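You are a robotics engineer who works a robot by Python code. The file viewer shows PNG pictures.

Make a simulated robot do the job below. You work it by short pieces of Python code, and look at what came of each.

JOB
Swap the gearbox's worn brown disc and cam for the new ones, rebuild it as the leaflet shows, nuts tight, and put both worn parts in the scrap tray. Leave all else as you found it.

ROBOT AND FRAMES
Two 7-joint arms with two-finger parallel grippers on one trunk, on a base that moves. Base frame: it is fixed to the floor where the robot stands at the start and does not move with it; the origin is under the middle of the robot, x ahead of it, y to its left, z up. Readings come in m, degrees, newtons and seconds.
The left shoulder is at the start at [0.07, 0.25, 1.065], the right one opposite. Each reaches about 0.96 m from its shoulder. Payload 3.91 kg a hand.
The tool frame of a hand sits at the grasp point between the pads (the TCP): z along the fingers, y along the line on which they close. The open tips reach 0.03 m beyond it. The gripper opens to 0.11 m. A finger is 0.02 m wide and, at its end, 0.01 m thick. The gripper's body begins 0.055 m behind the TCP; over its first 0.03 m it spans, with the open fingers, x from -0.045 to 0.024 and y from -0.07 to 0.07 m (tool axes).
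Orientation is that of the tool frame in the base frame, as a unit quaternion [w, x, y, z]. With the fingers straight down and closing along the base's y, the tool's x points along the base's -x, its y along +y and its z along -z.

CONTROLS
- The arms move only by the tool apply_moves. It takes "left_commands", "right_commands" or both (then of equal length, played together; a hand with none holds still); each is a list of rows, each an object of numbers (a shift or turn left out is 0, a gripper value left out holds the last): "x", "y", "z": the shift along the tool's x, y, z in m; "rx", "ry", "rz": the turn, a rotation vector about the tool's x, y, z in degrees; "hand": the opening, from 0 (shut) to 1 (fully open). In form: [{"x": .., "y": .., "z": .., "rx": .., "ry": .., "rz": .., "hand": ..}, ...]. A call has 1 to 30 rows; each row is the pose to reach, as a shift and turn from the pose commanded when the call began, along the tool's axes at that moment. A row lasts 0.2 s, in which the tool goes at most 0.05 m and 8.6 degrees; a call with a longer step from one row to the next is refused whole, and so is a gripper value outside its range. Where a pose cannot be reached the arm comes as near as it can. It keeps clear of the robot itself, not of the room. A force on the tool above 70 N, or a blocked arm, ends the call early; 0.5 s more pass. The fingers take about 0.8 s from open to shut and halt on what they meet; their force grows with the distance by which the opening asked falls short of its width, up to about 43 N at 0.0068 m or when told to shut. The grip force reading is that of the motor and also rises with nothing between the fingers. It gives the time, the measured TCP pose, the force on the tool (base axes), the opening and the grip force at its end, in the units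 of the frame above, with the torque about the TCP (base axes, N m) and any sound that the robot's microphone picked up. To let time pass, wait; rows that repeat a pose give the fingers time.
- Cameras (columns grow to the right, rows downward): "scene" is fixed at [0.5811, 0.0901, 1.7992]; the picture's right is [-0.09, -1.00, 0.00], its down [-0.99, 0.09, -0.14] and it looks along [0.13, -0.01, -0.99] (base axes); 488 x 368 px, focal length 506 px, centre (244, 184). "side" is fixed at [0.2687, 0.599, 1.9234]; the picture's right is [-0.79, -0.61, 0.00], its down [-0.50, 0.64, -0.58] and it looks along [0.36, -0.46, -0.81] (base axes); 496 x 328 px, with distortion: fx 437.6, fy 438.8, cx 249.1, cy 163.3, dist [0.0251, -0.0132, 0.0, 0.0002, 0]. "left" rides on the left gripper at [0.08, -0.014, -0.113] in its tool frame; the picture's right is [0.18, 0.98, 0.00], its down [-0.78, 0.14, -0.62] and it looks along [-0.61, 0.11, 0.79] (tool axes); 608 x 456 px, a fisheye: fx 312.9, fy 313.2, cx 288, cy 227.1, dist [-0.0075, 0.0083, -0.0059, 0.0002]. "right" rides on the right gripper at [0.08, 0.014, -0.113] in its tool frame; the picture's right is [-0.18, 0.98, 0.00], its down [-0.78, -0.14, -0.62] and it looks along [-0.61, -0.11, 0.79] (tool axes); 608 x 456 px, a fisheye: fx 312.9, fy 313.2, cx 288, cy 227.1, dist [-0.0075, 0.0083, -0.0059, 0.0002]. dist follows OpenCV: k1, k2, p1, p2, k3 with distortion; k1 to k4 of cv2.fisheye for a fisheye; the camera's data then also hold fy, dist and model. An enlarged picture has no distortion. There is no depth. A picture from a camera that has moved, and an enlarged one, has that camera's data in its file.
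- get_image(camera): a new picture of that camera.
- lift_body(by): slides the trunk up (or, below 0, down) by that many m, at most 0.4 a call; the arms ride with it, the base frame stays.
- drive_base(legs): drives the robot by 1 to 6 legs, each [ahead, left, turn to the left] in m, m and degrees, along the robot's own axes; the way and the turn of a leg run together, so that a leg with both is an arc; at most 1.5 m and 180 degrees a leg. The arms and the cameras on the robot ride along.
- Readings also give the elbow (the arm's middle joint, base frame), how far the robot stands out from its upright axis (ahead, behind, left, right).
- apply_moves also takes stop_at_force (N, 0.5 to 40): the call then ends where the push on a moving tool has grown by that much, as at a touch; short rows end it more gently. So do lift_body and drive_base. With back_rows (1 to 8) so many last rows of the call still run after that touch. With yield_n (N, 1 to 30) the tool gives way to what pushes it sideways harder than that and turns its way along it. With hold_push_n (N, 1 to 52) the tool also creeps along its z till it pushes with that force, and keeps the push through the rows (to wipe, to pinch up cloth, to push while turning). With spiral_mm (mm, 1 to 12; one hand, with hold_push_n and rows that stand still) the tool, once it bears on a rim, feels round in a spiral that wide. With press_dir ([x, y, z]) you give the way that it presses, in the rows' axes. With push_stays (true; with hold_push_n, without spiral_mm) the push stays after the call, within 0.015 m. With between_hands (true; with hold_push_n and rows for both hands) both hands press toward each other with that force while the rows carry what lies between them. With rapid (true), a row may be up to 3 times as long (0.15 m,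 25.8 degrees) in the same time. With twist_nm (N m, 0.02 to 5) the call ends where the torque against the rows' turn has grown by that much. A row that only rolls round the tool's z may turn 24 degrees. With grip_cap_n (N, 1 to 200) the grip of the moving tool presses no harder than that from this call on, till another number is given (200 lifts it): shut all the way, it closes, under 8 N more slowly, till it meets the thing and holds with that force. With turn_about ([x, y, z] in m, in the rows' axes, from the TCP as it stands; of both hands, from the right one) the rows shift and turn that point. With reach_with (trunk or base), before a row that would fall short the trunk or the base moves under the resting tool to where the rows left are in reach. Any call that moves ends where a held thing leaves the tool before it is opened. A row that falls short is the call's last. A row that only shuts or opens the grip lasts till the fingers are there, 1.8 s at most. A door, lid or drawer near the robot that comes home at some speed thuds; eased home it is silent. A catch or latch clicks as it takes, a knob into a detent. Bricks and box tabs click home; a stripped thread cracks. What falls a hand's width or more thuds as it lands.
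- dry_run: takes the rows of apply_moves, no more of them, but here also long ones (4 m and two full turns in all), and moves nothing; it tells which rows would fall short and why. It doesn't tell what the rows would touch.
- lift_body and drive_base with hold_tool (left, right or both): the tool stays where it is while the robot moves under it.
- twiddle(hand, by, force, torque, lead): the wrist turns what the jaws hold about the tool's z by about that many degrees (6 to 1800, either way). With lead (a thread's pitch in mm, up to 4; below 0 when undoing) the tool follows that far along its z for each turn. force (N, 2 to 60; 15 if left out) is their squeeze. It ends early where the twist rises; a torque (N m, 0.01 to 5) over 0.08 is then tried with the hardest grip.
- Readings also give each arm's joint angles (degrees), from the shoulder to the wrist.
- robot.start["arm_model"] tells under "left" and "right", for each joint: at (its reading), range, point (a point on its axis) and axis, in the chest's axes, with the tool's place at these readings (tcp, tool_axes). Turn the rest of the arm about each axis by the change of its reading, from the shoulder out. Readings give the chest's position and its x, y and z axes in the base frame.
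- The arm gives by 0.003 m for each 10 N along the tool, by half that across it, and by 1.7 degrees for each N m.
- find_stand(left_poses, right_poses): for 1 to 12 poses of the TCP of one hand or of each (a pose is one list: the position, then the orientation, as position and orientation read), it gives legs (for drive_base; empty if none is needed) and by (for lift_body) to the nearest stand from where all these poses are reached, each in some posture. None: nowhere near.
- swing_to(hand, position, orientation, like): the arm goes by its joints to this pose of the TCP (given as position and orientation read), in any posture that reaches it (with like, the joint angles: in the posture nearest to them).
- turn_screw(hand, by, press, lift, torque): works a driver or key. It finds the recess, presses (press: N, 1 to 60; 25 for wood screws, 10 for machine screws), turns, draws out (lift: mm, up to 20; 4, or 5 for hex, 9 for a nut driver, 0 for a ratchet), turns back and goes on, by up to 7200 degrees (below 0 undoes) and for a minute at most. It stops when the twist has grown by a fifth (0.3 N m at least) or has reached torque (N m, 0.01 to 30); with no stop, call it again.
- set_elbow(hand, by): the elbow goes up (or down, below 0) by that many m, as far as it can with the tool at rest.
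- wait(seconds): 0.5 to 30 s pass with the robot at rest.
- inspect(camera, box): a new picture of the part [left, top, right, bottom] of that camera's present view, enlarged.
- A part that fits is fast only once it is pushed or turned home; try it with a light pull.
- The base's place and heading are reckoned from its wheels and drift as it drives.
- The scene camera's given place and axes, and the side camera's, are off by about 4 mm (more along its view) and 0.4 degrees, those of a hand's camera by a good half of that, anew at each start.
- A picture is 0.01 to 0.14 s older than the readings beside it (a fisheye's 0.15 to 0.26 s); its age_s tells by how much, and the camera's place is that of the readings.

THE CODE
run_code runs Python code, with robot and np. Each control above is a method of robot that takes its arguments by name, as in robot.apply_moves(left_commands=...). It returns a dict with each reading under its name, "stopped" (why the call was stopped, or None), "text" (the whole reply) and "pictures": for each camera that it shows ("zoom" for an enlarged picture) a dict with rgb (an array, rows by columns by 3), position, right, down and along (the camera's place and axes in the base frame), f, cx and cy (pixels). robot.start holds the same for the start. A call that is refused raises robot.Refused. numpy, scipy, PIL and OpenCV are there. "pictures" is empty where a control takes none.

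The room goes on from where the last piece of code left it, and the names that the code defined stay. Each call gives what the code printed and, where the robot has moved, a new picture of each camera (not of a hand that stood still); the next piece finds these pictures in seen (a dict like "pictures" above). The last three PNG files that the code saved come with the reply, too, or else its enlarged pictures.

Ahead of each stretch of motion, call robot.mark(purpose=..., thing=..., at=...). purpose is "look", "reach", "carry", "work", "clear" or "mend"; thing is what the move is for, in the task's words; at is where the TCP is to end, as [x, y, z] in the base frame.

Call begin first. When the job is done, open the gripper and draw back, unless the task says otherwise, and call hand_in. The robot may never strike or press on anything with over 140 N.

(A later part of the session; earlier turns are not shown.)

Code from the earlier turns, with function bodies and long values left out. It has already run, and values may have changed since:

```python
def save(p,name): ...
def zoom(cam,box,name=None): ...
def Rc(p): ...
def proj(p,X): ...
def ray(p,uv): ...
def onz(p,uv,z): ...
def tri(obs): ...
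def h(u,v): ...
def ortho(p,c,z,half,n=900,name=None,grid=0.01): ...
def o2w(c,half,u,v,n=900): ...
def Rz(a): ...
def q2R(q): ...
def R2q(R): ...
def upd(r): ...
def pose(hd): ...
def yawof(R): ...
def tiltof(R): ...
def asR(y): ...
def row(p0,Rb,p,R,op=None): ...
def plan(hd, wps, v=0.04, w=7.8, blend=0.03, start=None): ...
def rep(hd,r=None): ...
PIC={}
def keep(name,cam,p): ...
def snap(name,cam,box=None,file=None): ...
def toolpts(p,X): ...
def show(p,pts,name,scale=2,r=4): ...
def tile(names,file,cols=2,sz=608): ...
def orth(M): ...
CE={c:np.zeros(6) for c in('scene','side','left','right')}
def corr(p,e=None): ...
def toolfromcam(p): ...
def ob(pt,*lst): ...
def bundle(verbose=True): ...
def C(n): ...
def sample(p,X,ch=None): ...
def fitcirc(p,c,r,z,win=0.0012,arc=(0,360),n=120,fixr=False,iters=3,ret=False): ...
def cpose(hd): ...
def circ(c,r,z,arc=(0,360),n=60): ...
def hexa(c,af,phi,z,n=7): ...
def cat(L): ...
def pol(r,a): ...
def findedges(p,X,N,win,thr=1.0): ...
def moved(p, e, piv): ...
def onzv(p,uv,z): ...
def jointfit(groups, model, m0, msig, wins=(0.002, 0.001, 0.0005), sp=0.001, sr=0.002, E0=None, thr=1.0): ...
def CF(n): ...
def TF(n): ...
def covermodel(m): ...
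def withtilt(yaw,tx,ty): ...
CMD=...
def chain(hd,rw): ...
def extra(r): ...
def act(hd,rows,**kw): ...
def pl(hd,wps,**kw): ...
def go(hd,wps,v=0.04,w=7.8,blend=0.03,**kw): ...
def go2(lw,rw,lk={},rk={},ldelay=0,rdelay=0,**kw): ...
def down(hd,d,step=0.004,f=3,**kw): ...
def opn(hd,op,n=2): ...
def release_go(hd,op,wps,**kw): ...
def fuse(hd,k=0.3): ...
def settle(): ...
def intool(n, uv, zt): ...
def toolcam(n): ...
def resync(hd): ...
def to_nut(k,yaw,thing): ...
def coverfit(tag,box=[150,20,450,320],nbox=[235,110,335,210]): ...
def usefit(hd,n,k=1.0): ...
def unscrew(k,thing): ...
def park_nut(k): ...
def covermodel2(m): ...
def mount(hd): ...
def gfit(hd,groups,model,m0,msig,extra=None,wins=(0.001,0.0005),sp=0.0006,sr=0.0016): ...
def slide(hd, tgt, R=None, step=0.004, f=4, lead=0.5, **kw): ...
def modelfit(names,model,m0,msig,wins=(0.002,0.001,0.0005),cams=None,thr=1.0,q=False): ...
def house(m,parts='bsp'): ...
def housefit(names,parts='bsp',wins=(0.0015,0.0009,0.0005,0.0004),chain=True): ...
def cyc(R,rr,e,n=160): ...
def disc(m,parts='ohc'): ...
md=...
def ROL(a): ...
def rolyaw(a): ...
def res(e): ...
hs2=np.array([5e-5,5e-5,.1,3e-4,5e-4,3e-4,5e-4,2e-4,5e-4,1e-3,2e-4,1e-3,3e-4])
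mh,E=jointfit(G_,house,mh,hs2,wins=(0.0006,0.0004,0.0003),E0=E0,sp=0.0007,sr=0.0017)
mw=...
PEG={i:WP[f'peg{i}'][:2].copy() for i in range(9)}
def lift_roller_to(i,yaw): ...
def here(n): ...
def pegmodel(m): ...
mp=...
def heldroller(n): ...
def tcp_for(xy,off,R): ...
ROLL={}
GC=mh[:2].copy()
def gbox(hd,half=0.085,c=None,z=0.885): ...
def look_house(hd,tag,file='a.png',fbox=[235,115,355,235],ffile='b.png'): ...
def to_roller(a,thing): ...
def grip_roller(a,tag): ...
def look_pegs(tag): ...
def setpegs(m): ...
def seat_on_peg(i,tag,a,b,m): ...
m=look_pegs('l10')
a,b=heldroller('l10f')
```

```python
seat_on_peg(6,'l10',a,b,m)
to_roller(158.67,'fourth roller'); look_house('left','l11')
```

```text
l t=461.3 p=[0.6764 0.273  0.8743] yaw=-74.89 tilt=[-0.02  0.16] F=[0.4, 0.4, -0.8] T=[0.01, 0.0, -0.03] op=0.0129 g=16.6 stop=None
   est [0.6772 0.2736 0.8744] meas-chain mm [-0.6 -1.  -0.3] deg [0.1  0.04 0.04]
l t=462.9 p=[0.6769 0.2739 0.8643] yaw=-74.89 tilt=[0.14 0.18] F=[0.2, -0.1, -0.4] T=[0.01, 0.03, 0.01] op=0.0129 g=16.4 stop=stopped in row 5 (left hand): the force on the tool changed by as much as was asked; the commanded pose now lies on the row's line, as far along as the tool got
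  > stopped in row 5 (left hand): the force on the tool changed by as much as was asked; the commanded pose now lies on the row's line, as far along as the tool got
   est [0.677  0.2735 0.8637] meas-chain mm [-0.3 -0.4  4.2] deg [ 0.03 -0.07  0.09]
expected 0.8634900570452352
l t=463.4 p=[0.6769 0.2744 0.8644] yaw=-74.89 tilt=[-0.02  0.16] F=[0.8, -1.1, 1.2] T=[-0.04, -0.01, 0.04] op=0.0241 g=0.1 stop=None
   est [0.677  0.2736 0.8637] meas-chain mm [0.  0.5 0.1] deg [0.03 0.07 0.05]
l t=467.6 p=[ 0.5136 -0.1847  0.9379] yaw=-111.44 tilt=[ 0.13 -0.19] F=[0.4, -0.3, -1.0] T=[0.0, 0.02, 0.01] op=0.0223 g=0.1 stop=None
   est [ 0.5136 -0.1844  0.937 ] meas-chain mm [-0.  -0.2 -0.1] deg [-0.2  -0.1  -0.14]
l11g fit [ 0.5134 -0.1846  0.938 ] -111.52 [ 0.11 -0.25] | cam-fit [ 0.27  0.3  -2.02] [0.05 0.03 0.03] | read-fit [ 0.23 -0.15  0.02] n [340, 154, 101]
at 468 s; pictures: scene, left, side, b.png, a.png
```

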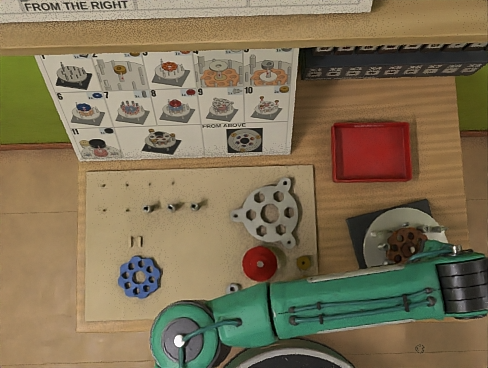

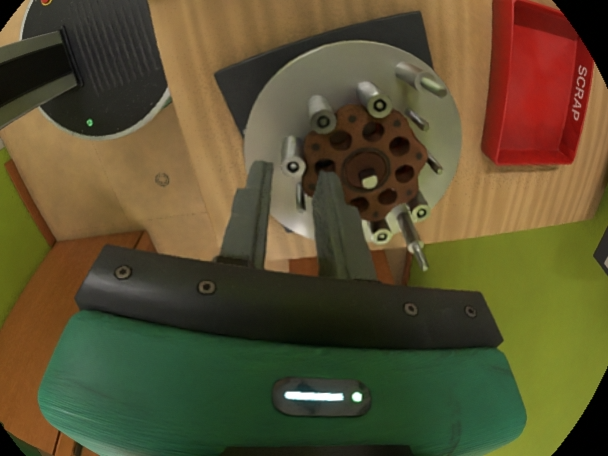

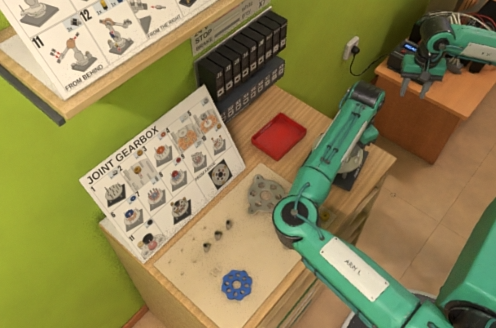

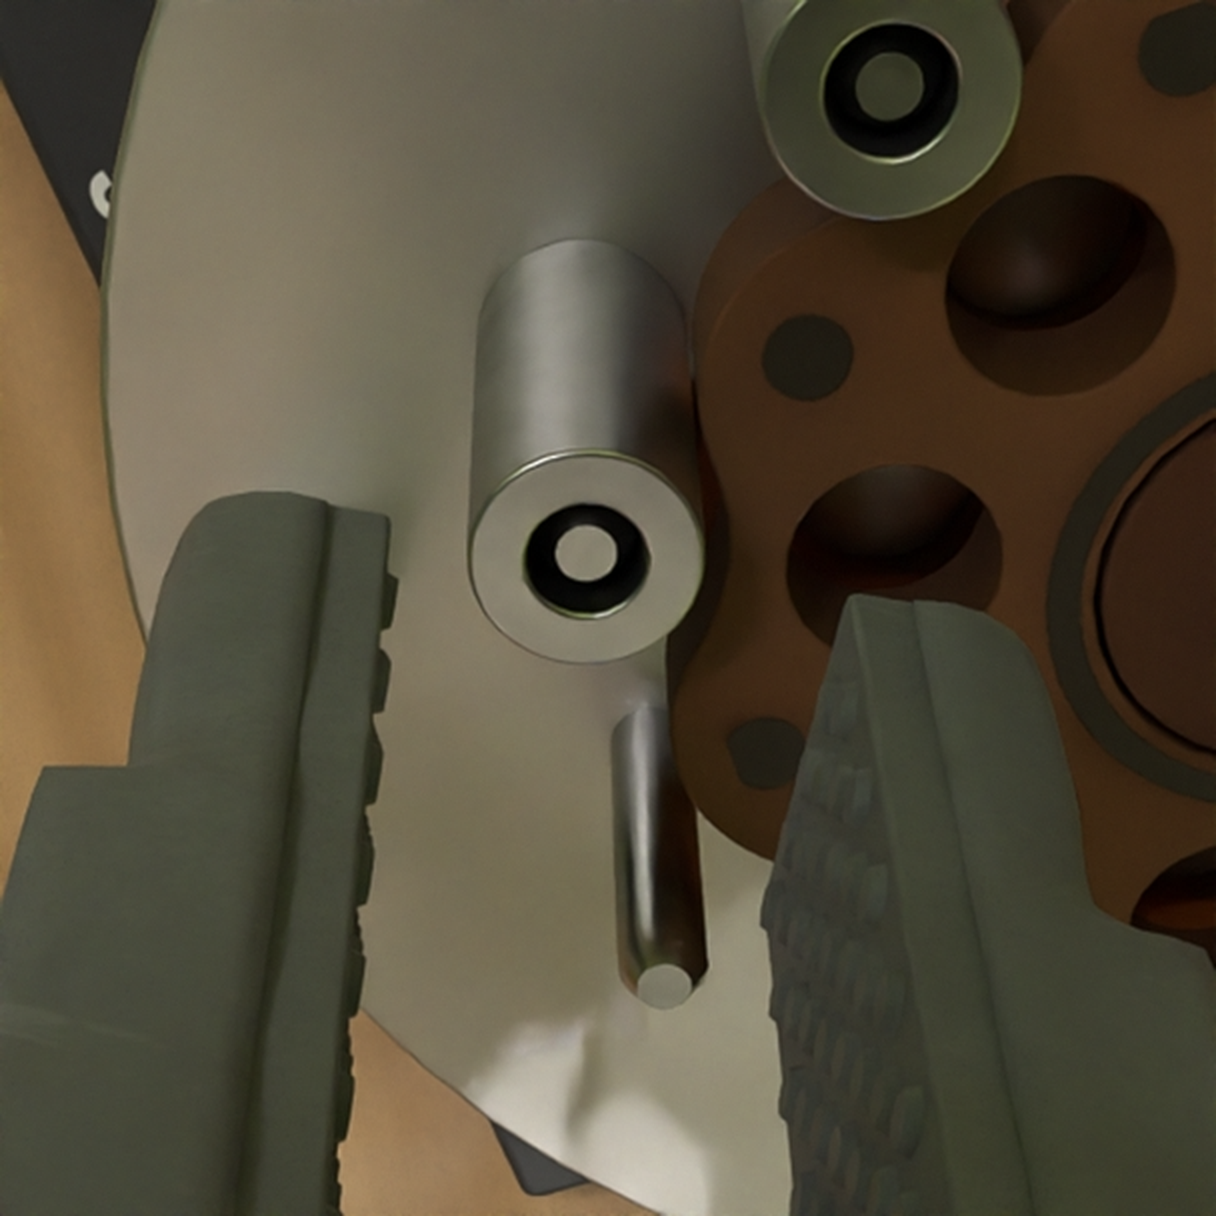

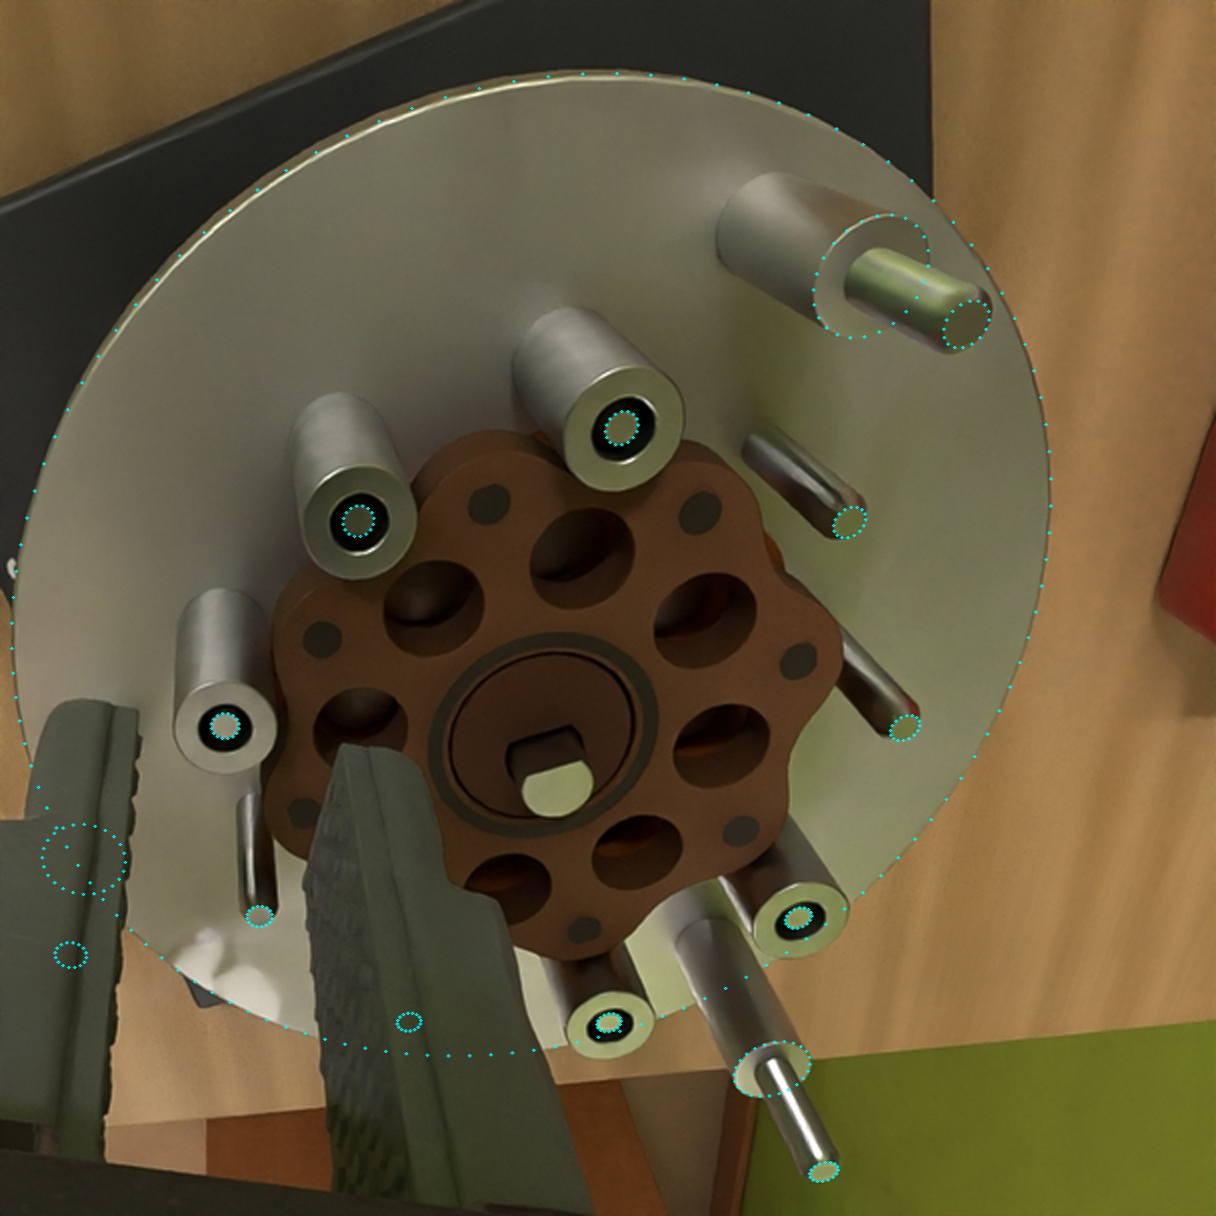

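```python
def onx(n,uv,x=0.0095):
    c=C(n); tp,tR=toolfromcam(PIC[n]); o=tR.T@(c['position']-tp); d=ray(c,uv)@tR
    return o+d*((x-o[0])/d[:,0])[:,None]
P=onx('l11f',[h(*u) for u in[(390,516),(200,510),(160,580),(128,766),(43,767),(0,940)]]); print(np.c_[abs(P[:,1])-PIC['l11f']['op']/2,0.03-P[:,2]]*1e3)
P=onx('l2g',[h(*u) for u in[(646,673),(563,751),(527,752),(481,962)]]); print(np.c_[abs(P[:,1])-PIC['l2g']['op']/2,0.03-P[:,2]]*1e3)
P=onx('r1f2',[h(*u) for u in[(311,342),(610,350),(770,657),(946,665),(1060,840),(1130,985),(1215,1100)]]); print(np.c_[abs(P[:,1])-PIC['r1f2']['op']/2,0.03-P[:,2]]*1e3)
grip_roller(158.67,'l11')
lift_roller_to(5,-85)
m=look_pegs('l12'); a,b=heldroller('l12f')
snap('l12b','left',[40,20,230,200],'c.png');
```

```text
[[ 0.8835 -0.4707]
 [10.3284  2.3612]
 [11.4996 10.2508]
 [11.0946 27.3345]
 [14.6048 28.4904]
 [14.513  41.6414]]
[[ 0.9859  0.0131]
 [10.9653 26.9832]
 [15.5482 28.6477]
 [14.3034 68.8894]]
[[ 0.4715  0.2939]
 [10.0135  4.6925]
 [ 9.6725 26.6294]
 [14.3498 28.6601]
 [14.474  38.863 ]
 [13.9802 46.215 ]
 [14.3014 51.7311]]
  fit [ 0.5136 -0.1845] n 100 inl 92
l t=469.7 p=[ 0.5131 -0.1839  0.9143] yaw=-111.44 tilt=[ 0.13 -0.19] F=[-0.3, -0.5, -0.3] T=[0.05, -0.01, 0.01] op=0.0223 g=0.0 stop=None
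   est [ 0.5134 -0.1845  0.9137] meas-chain mm [-0.6 -0.   0.2] deg [-0.14 -0.06 -0.15]
l t=471.0 p=[ 0.5136 -0.1836  0.9143] yaw=-111.44 tilt=[-0.13  0.19] F=[-1.0, 0.9, 1.0] T=[0.0, 0.02, 0.01] op=0.0129 g=14.1 stop=None
   est [ 0.5137 -0.1844  0.9138] meas-chain mm [1.  0.6 0.3] deg [ 0.2   0.18 -0.08]
l t=472.9 p=[ 0.5135 -0.1837  0.9466] yaw=-111.60 tilt=[-0.13 -0.22] F=[-0.2, 0.0, -0.6] T=[-0.01, 0.02, -0.04] op=0.0124 g=15.4 stop=None
   est [ 0.5136 -0.1843  0.9468] meas-chain mm [-0.2  0.4 -0.1] deg [-0.17  0.16 -0.13]
l t=477.0 p=[0.6789 0.3215 0.8962] yaw=-84.89 tilt=[-0.24 -0.09] F=[-0.1, -1.0, 0.4] T=[-0.02, -0.01, -0.01] op=0.0124 g=15.2 stop=None
   est [0.6792 0.3194 0.8951] meas-chain mm [-2.   2.2  0.5] deg [-0.09  0.19  0.12]
  fit [ 0.6724  0.1829  0.8151 86.6613  0.0017] n 167 inl 136
roller top [ -0.013   -0.1379 -23.1957] foot [-0.0999 -0.1931]
at 477 s; pictures: scene, left, side, a.png, b.png, c.png
```

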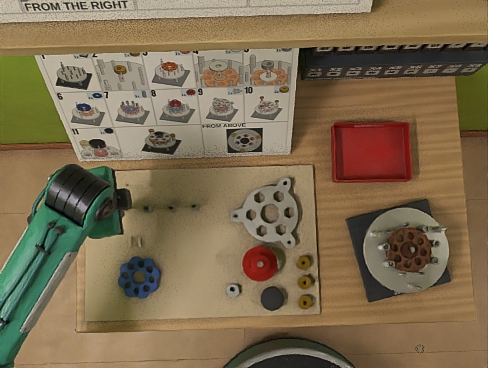

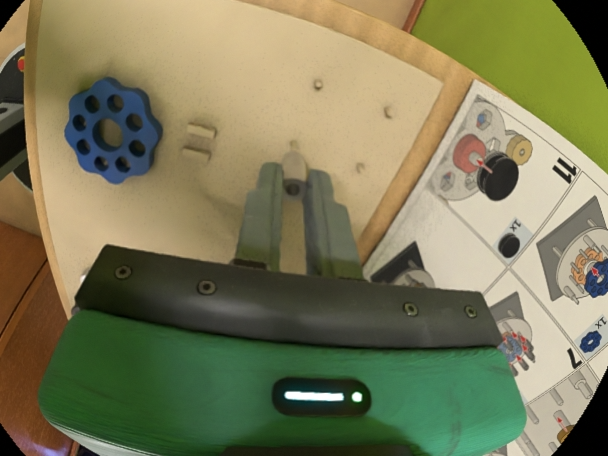

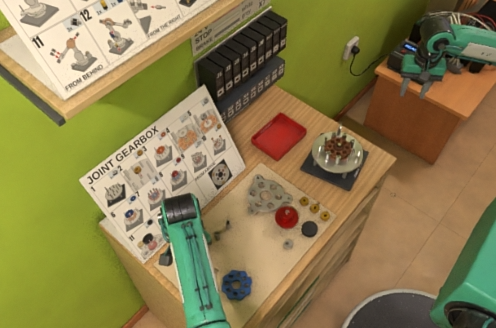

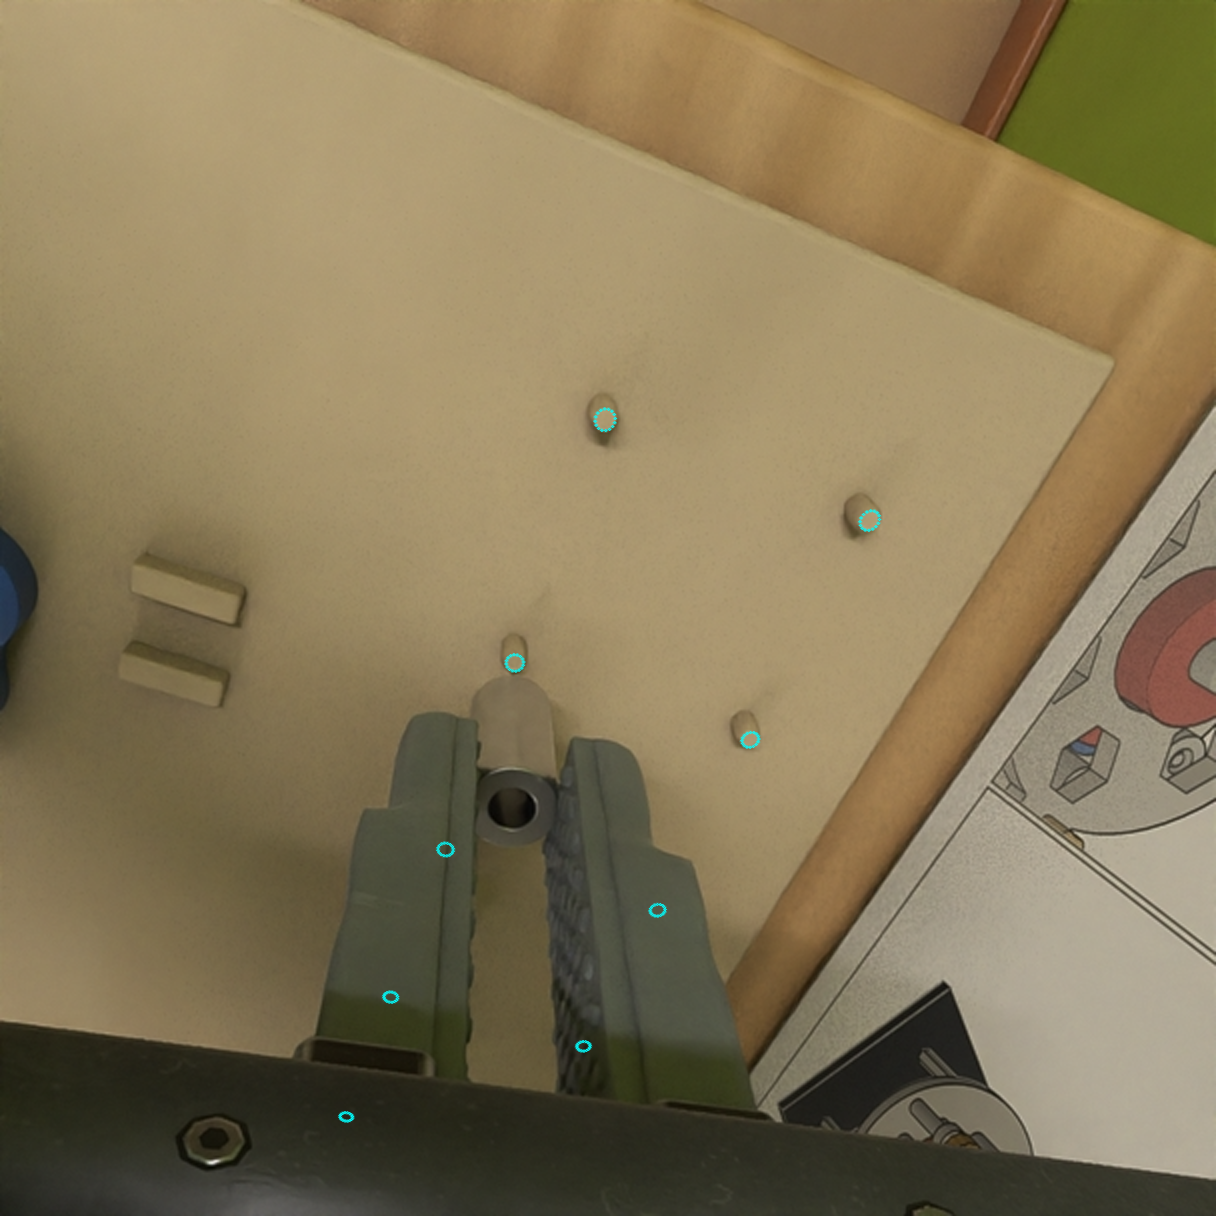

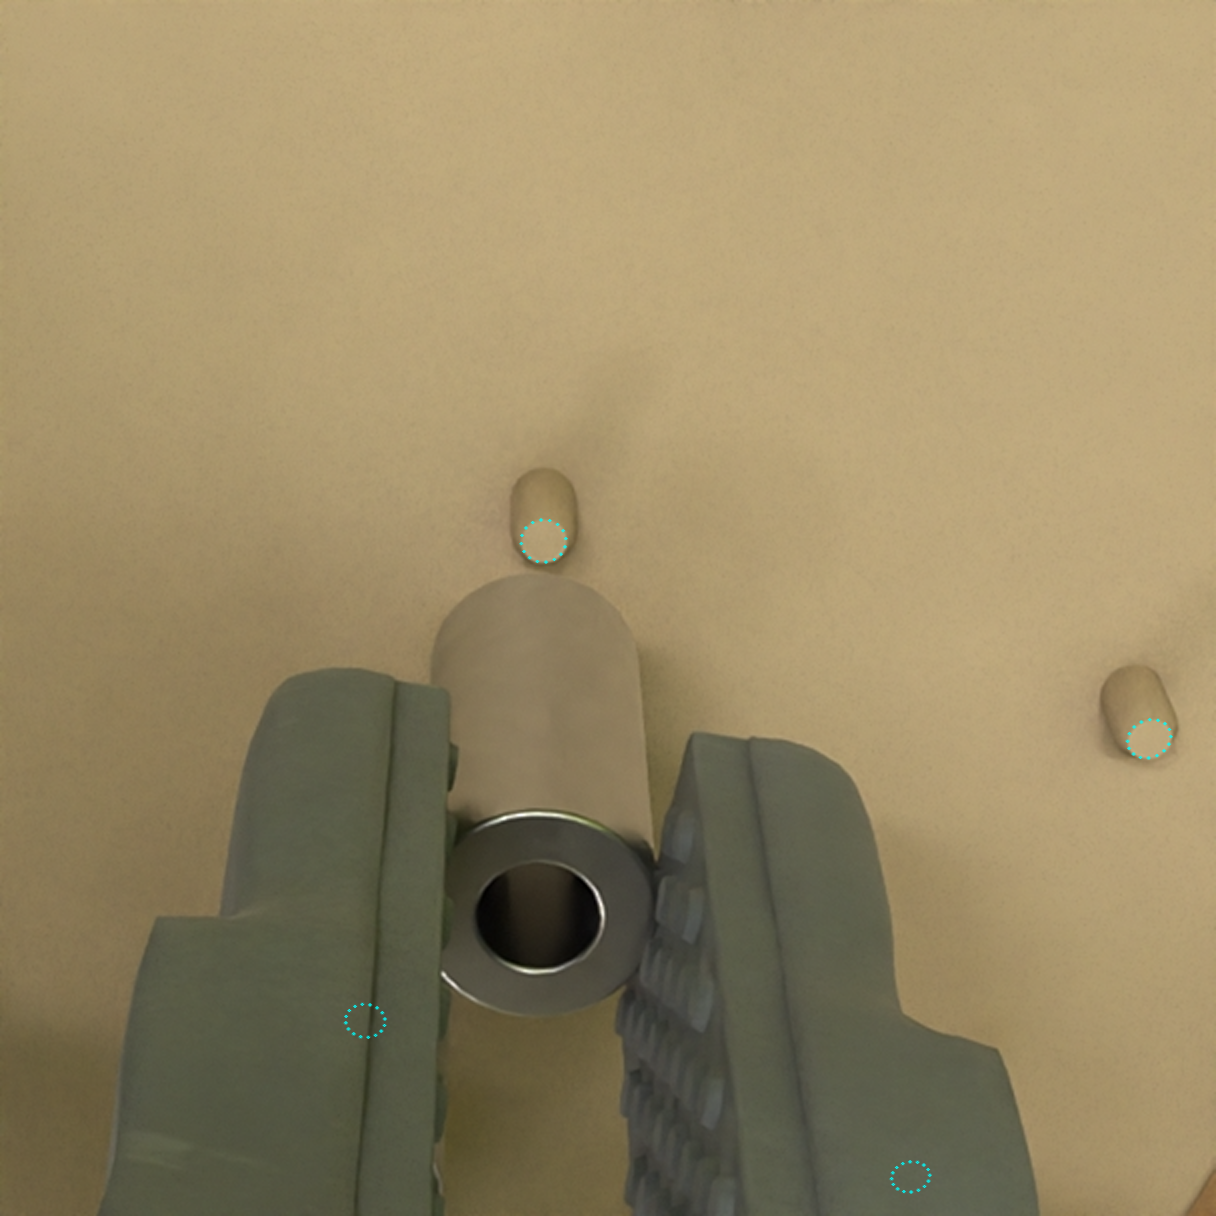

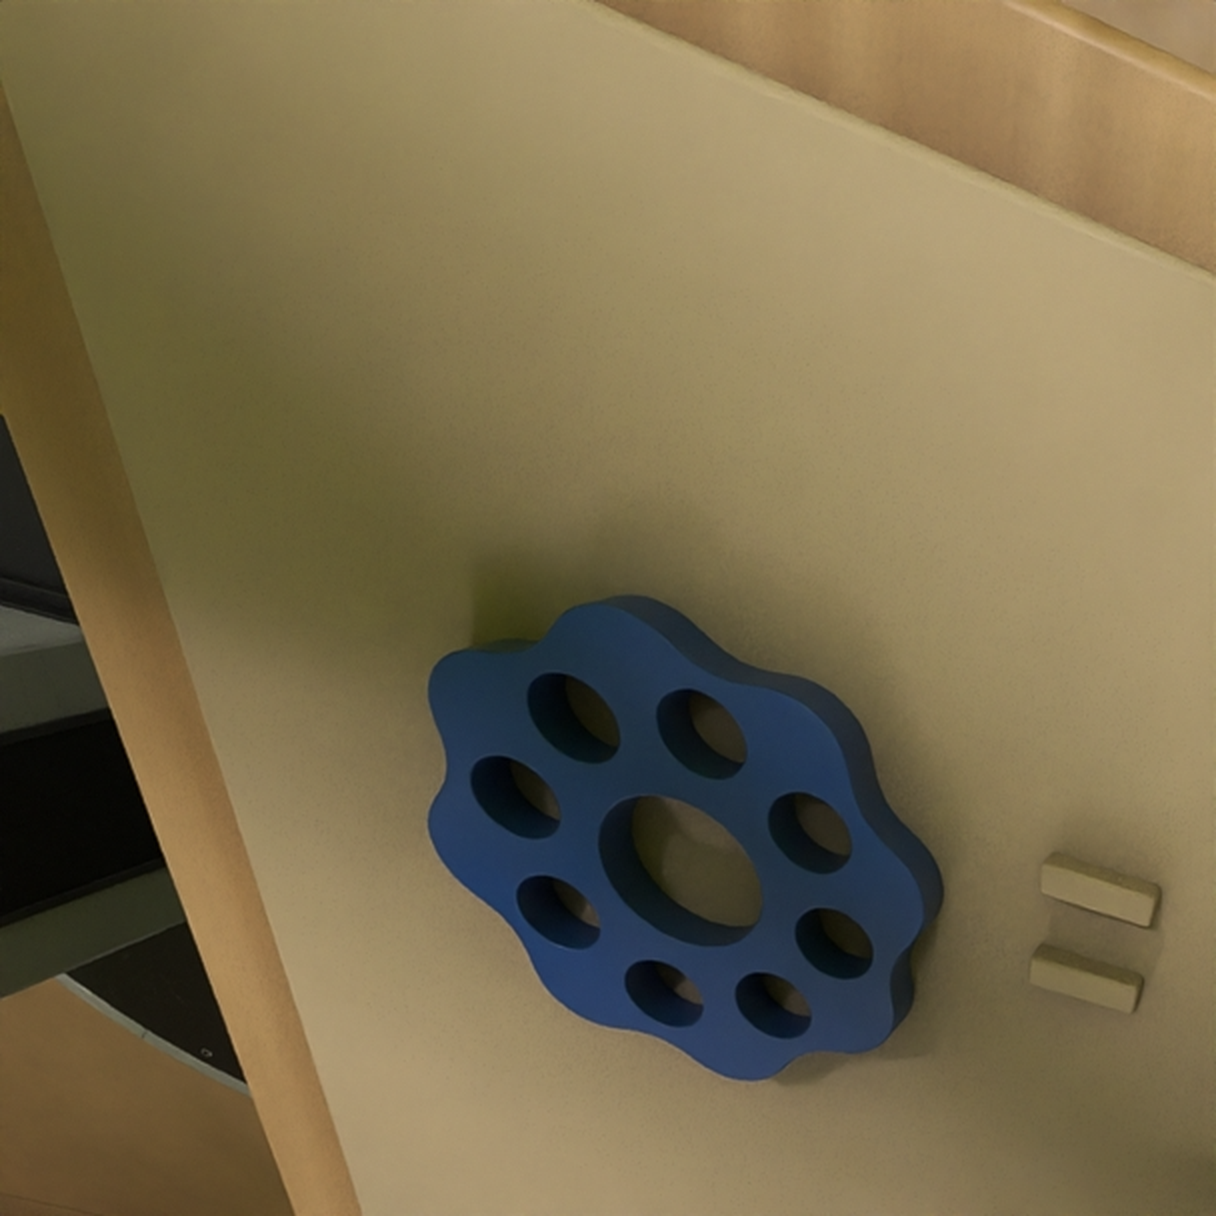

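```python
seat_on_peg(5,'l12',a,b,m)
ECC=98.68; DYAW=ECC-180; DG=GC+pol(0.0074,ECC)
p,R=CMD['left']; y=yawof(R)
robot.mark(purpose='clear',thing='roller on its peg',at=[p[0],p[1],0.89])
act('left',[dict(hand=0.024/0.11)])
robot.mark(purpose='reach',thing='worn brown disc',at=[*DG,0.9035])
go('left',[((p[0],p[1],0.915),y,0.024),((0.585,-0.07,0.98),DYAW,0.08),((*DG,0.98),DYAW,0.087),((*DG,0.95),DYAW,0.087)],blend=0.018)
settle(); look_house('left','l13')
grpL=[['l2g','l2n','l2d','l2f'],['l3g','l3f'],['l7g','l7d','l7f'],['l9g','l9d','l9f'],['l11g','l11d','l11f'],['l13g','l13d','l13f']]
m_,ce,E,piv_=gfit('left',grpL,house,mh,hs2); print(m_,mh)
```

```text
l t=478.5 p=[0.6804 0.3179 0.8728] yaw=-84.89 tilt=[-0.08 -0.08] F=[-0.3, -0.6, -0.2] T=[0.04, 0.02, 0.02] op=0.0124 g=15.1 stop=None
   est [0.6803 0.3177 0.8738] meas-chain mm [-0.7  0.1 -1.1] deg [-0.07  0.03  0.08]
l t=480.1 p=[0.6809 0.3182 0.8639] yaw=-84.73 tilt=[-0.16 -0.01] F=[-0.2, 0.9, 0.3] T=[0.01, 0.05, 0.0] op=0.0124 g=15.5 stop=stopped in row 5 (left hand): the force on the tool changed by as much as was asked; the commanded pose now lies on the row's line, as far along as the tool got
  > stopped in row 5 (left hand): the force on the tool changed by as much as was asked; the commanded pose now lies on the row's line, as far along as the tool got
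   est [0.6806 0.3178 0.8634] meas-chain mm [0.  0.2 4.3] deg [-0.02  0.08  0.17]
expected 0.8631060065431038
l t=480.7 p=[0.681  0.3175 0.8632] yaw=-85.06 tilt=[-0.16 -0.01] F=[0.0, -0.3, -0.6] T=[0.02, 0.0, 0.0] op=0.0243 g=0.0 stop=None
   est [0.6807 0.3175 0.8633] meas-chain mm [ 0.3 -0.8 -0.1] deg [ 0.07  0.1  -0.07]
l t=485.1 p=[ 0.554  -0.1934  0.9494] yaw=-81.08 tilt=[ 0.41 -0.05] F=[-0.1, 0.4, 0.1] T=[0.02, 0.0, 0.0] op=0.0876 g=0.1 stop=None
   est [ 0.5546 -0.1937  0.9497] meas-chain mm [-0.9 -0.3 -0.9] deg [-0.07 -0.41  0.22]
l13g fit [ 0.5543 -0.1937  0.9493] -81.09 [ 0.41 -0.17] | cam-fit [-0.29 -0.73 -0.6 ] [ 0.08  0.02 -0.03] | read-fit [-0.22  0.29  0.  ] n [354, 151, 74]
CE old [-2.2915 -1.8265  4.3114] [-0.0698  0.2221  0.2642] new [-2.2779 -1.8599  4.1275] [-0.0146  0.2246  0.2909] pad [ 0.8852 -0.141  -0.2921]
l2g [ 0.36 -0.13 -0.72] [-0.05  0.06 -0.03]
l3g [ 0.02 -1.06 -0.6 ] [-0.06  0.13  0.02]
l7g [-0.77  0.39  0.37] [-0.04 -0.16 -0.01]
l9g [1.09 0.19 0.44] [-0.    0.01  0.  ]
l11g [-0.28 -0.09  0.72] [-0.02 -0.02 -0.03]
l13g [0.26 0.22 0.  ] [-0.01 -0.03  0.03]
[  0.556   -0.2009 -61.2755   0.0769   0.8586   0.0653   0.9143   0.002    0.0455   0.8895   0.0018   0.8923   0.0058] [  0.556   -0.2009 -61.3187   0.077    0.8585   0.0653   0.9144   0.002    0.0455   0.8897   0.0018   0.8923   0.0058]
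at 486 s; pictures: scene, left, side, b.png, a.png
```

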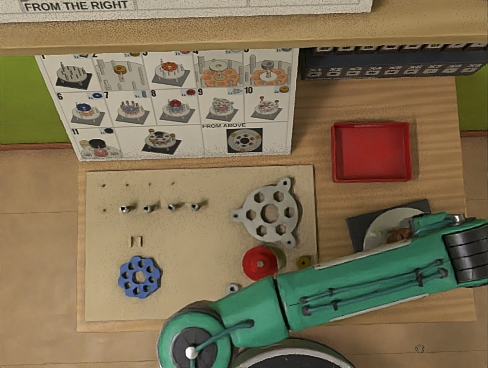

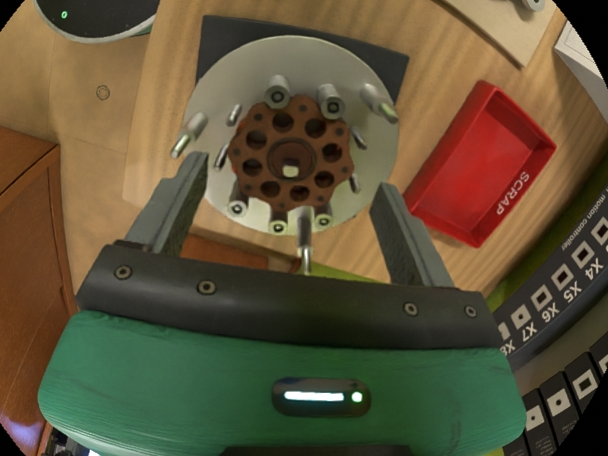

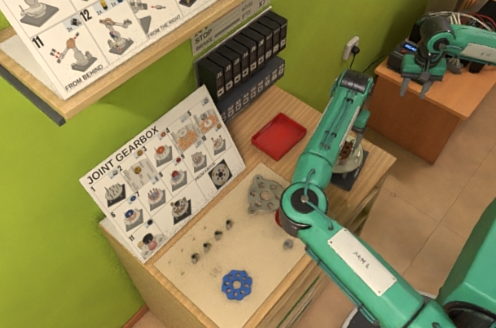

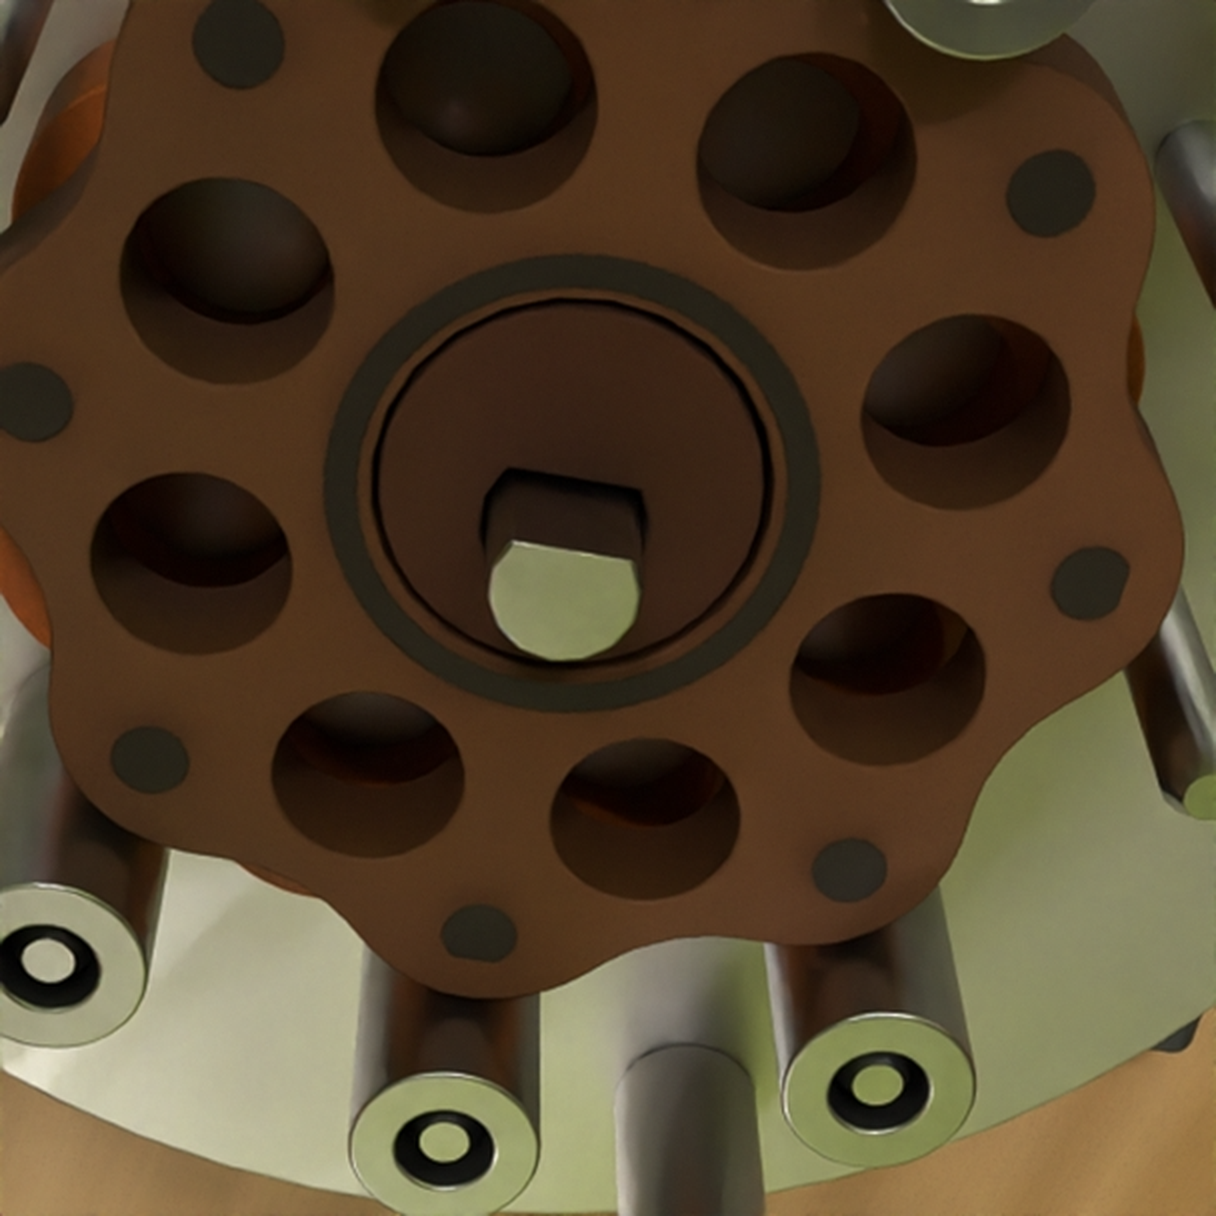

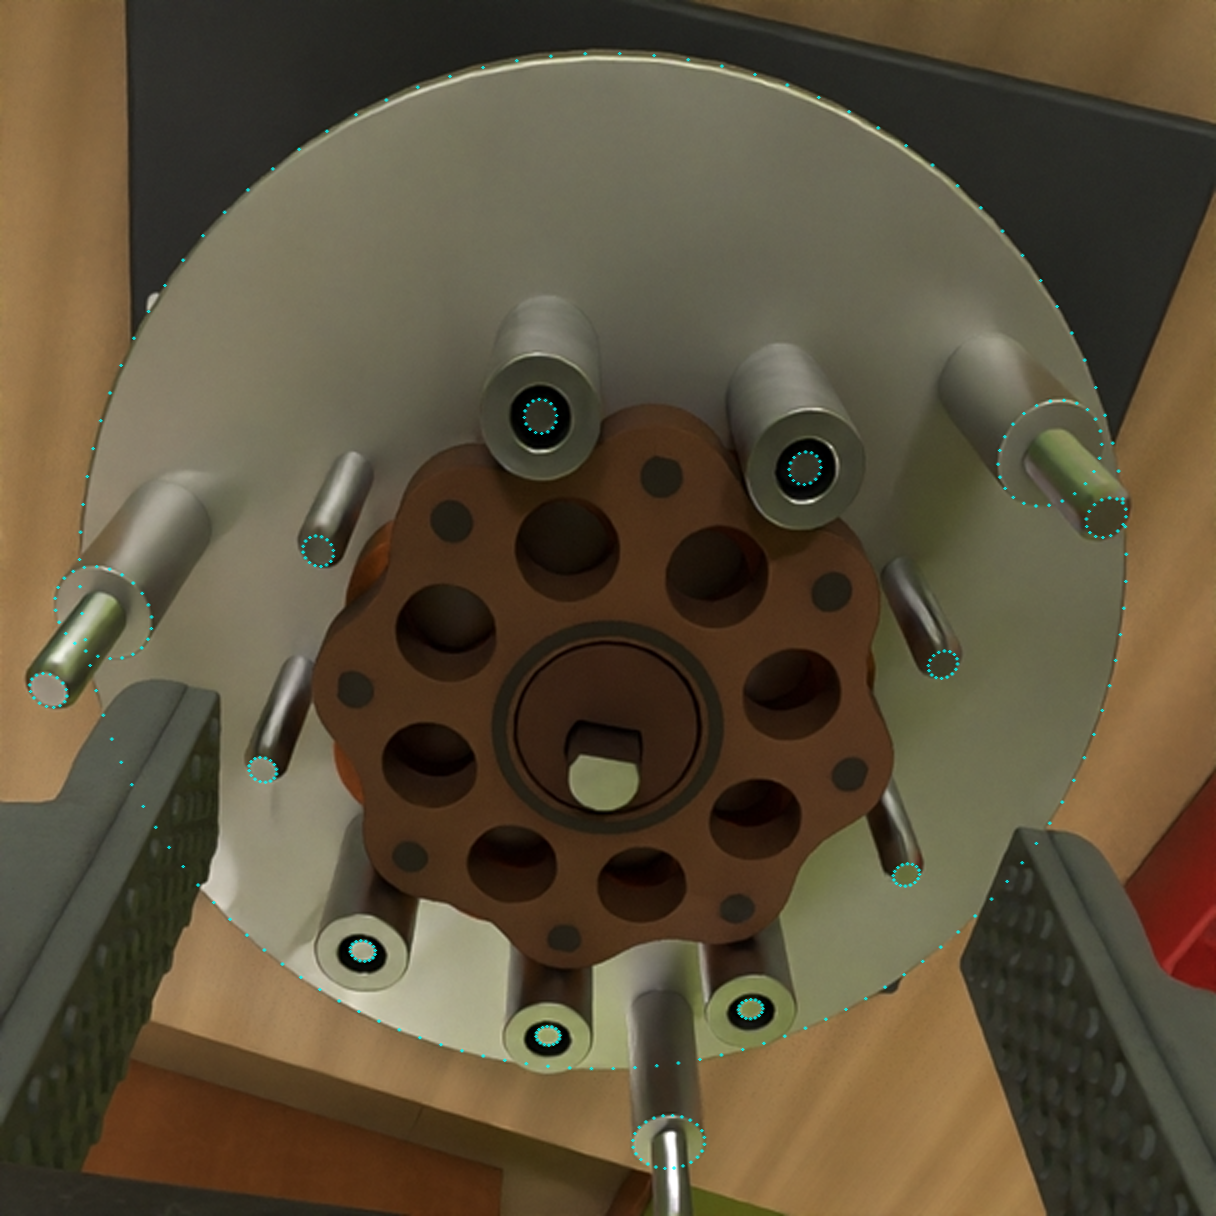

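```python
CE['left']=ce.copy(); mh=m_.copy(); GC=mh[:2].copy()
for i,g_ in enumerate(grpL):
    for n in g_: PIC[n]['E']=E[i]; PIC[n]['piv']=piv_[i]
V=['l2d','l7d','l9d','l11d','l13d','l13f']
mD=modelfit(V,disc,np.r_[mw[:4],md[4:]],[.001,.001,.002,2,.001,.001,.0005,.001,.0005,.0005],wins=(0.0006,0.0004,0.0003),thr=0.5)
def dshape(c,r,fl,a,z,n=30):
    hh=np.degrees(np.arccos(fl/r)); X,N=circ(c,r,z,(a+hh+6,a+360-hh-6),n)
    d=np.r_[pol(1,a),0]; t=np.array([-d[1],d[0],0]); w=np.sqrt(r*r-fl*fl)*0.85
    X2=np.array([np.r_[c,z]+d*fl+t*s for s in np.linspace(-w,w,16)]); return np.r_[X,X2],np.r_[N,np.tile(d,(16,1))]
mS=modelfit(V,lambda m:dshape(m[:2],m[2],m[3],m[4],m[5]),[*GC,0.0048,0.003,ECC,0.890],[5e-4,5e-4,5e-4,5e-4,3,.003],wins=(0.001,0.0006,0.0003))
print('disc-GC',mD[:2]-GC,'shaft-GC',mS[:2]-GC)
def usefit(hd,n,k=1.0,rot=True):
    p,R=TF(n); CMD[hd][0]=CMD[hd][0]*(1-k)+p*k
    if rot: CMD[hd][1]=orth(CMD[hd][1]*0.3+R*0.7)
usefit('left','l13g')
DG=GC+pol(0.0074,ECC)
slide('left',(*DG,0.925),R=DYAW,lead=0.8,step=0.009,f=None)
r=slide('left',(*DG,0.9037),step=0.005,f=4)
settle(); look_house('left','l14',fbox=[185,85,405,285])
```

```text
fit [ 0.5557 -0.1983  0.8824 98.7088  0.0456  0.0079  0.0025  0.0252  0.0066  0.0128] n 2332 inl 2186
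  fit [ 0.556  -0.201   0.0046  0.003  98.7992  0.8913] n 276 inl 271
disc-GC [-0.0003  0.0025] shaft-GC [ 0.     -0.0001]
l t=486.7 p=[ 0.5543 -0.1935  0.9257] yaw=-81.65 tilt=[-0.17  0.15] F=[-0.9, 0.1, -0.3] T=[0.03, 0.01, 0.01] op=0.0876 g=0.0 stop=None
   est [ 0.5547 -0.1935  0.925 ] meas-chain mm [-0.7  0.4  0.2] deg [ 0.08  0.17 -0.29]
l t=488.0 p=[ 0.5549 -0.1945  0.9045] yaw=-81.65 tilt=[-0.17  0.15] F=[0.7, 0.1, 0.4] T=[-0.01, 0.02, 0.0] op=0.0876 g=0.1 stop=None
   est [ 0.5549 -0.1938  0.9038] meas-chain mm [ 0.1 -0.7  0.3] deg [ 0.07  0.13 -0.19]
l14g fit [ 0.5554 -0.1934  0.9038] -81.55 [-0.15  0.02] | cam-fit [-0.35 -0.55 -0.08] [ 0.03  0.04 -0.02] | read-fit [-0.52 -1.08  0.96] n [303, 137, 186]
at 489 s; pictures: scene, left, side, b.png, a.png
```

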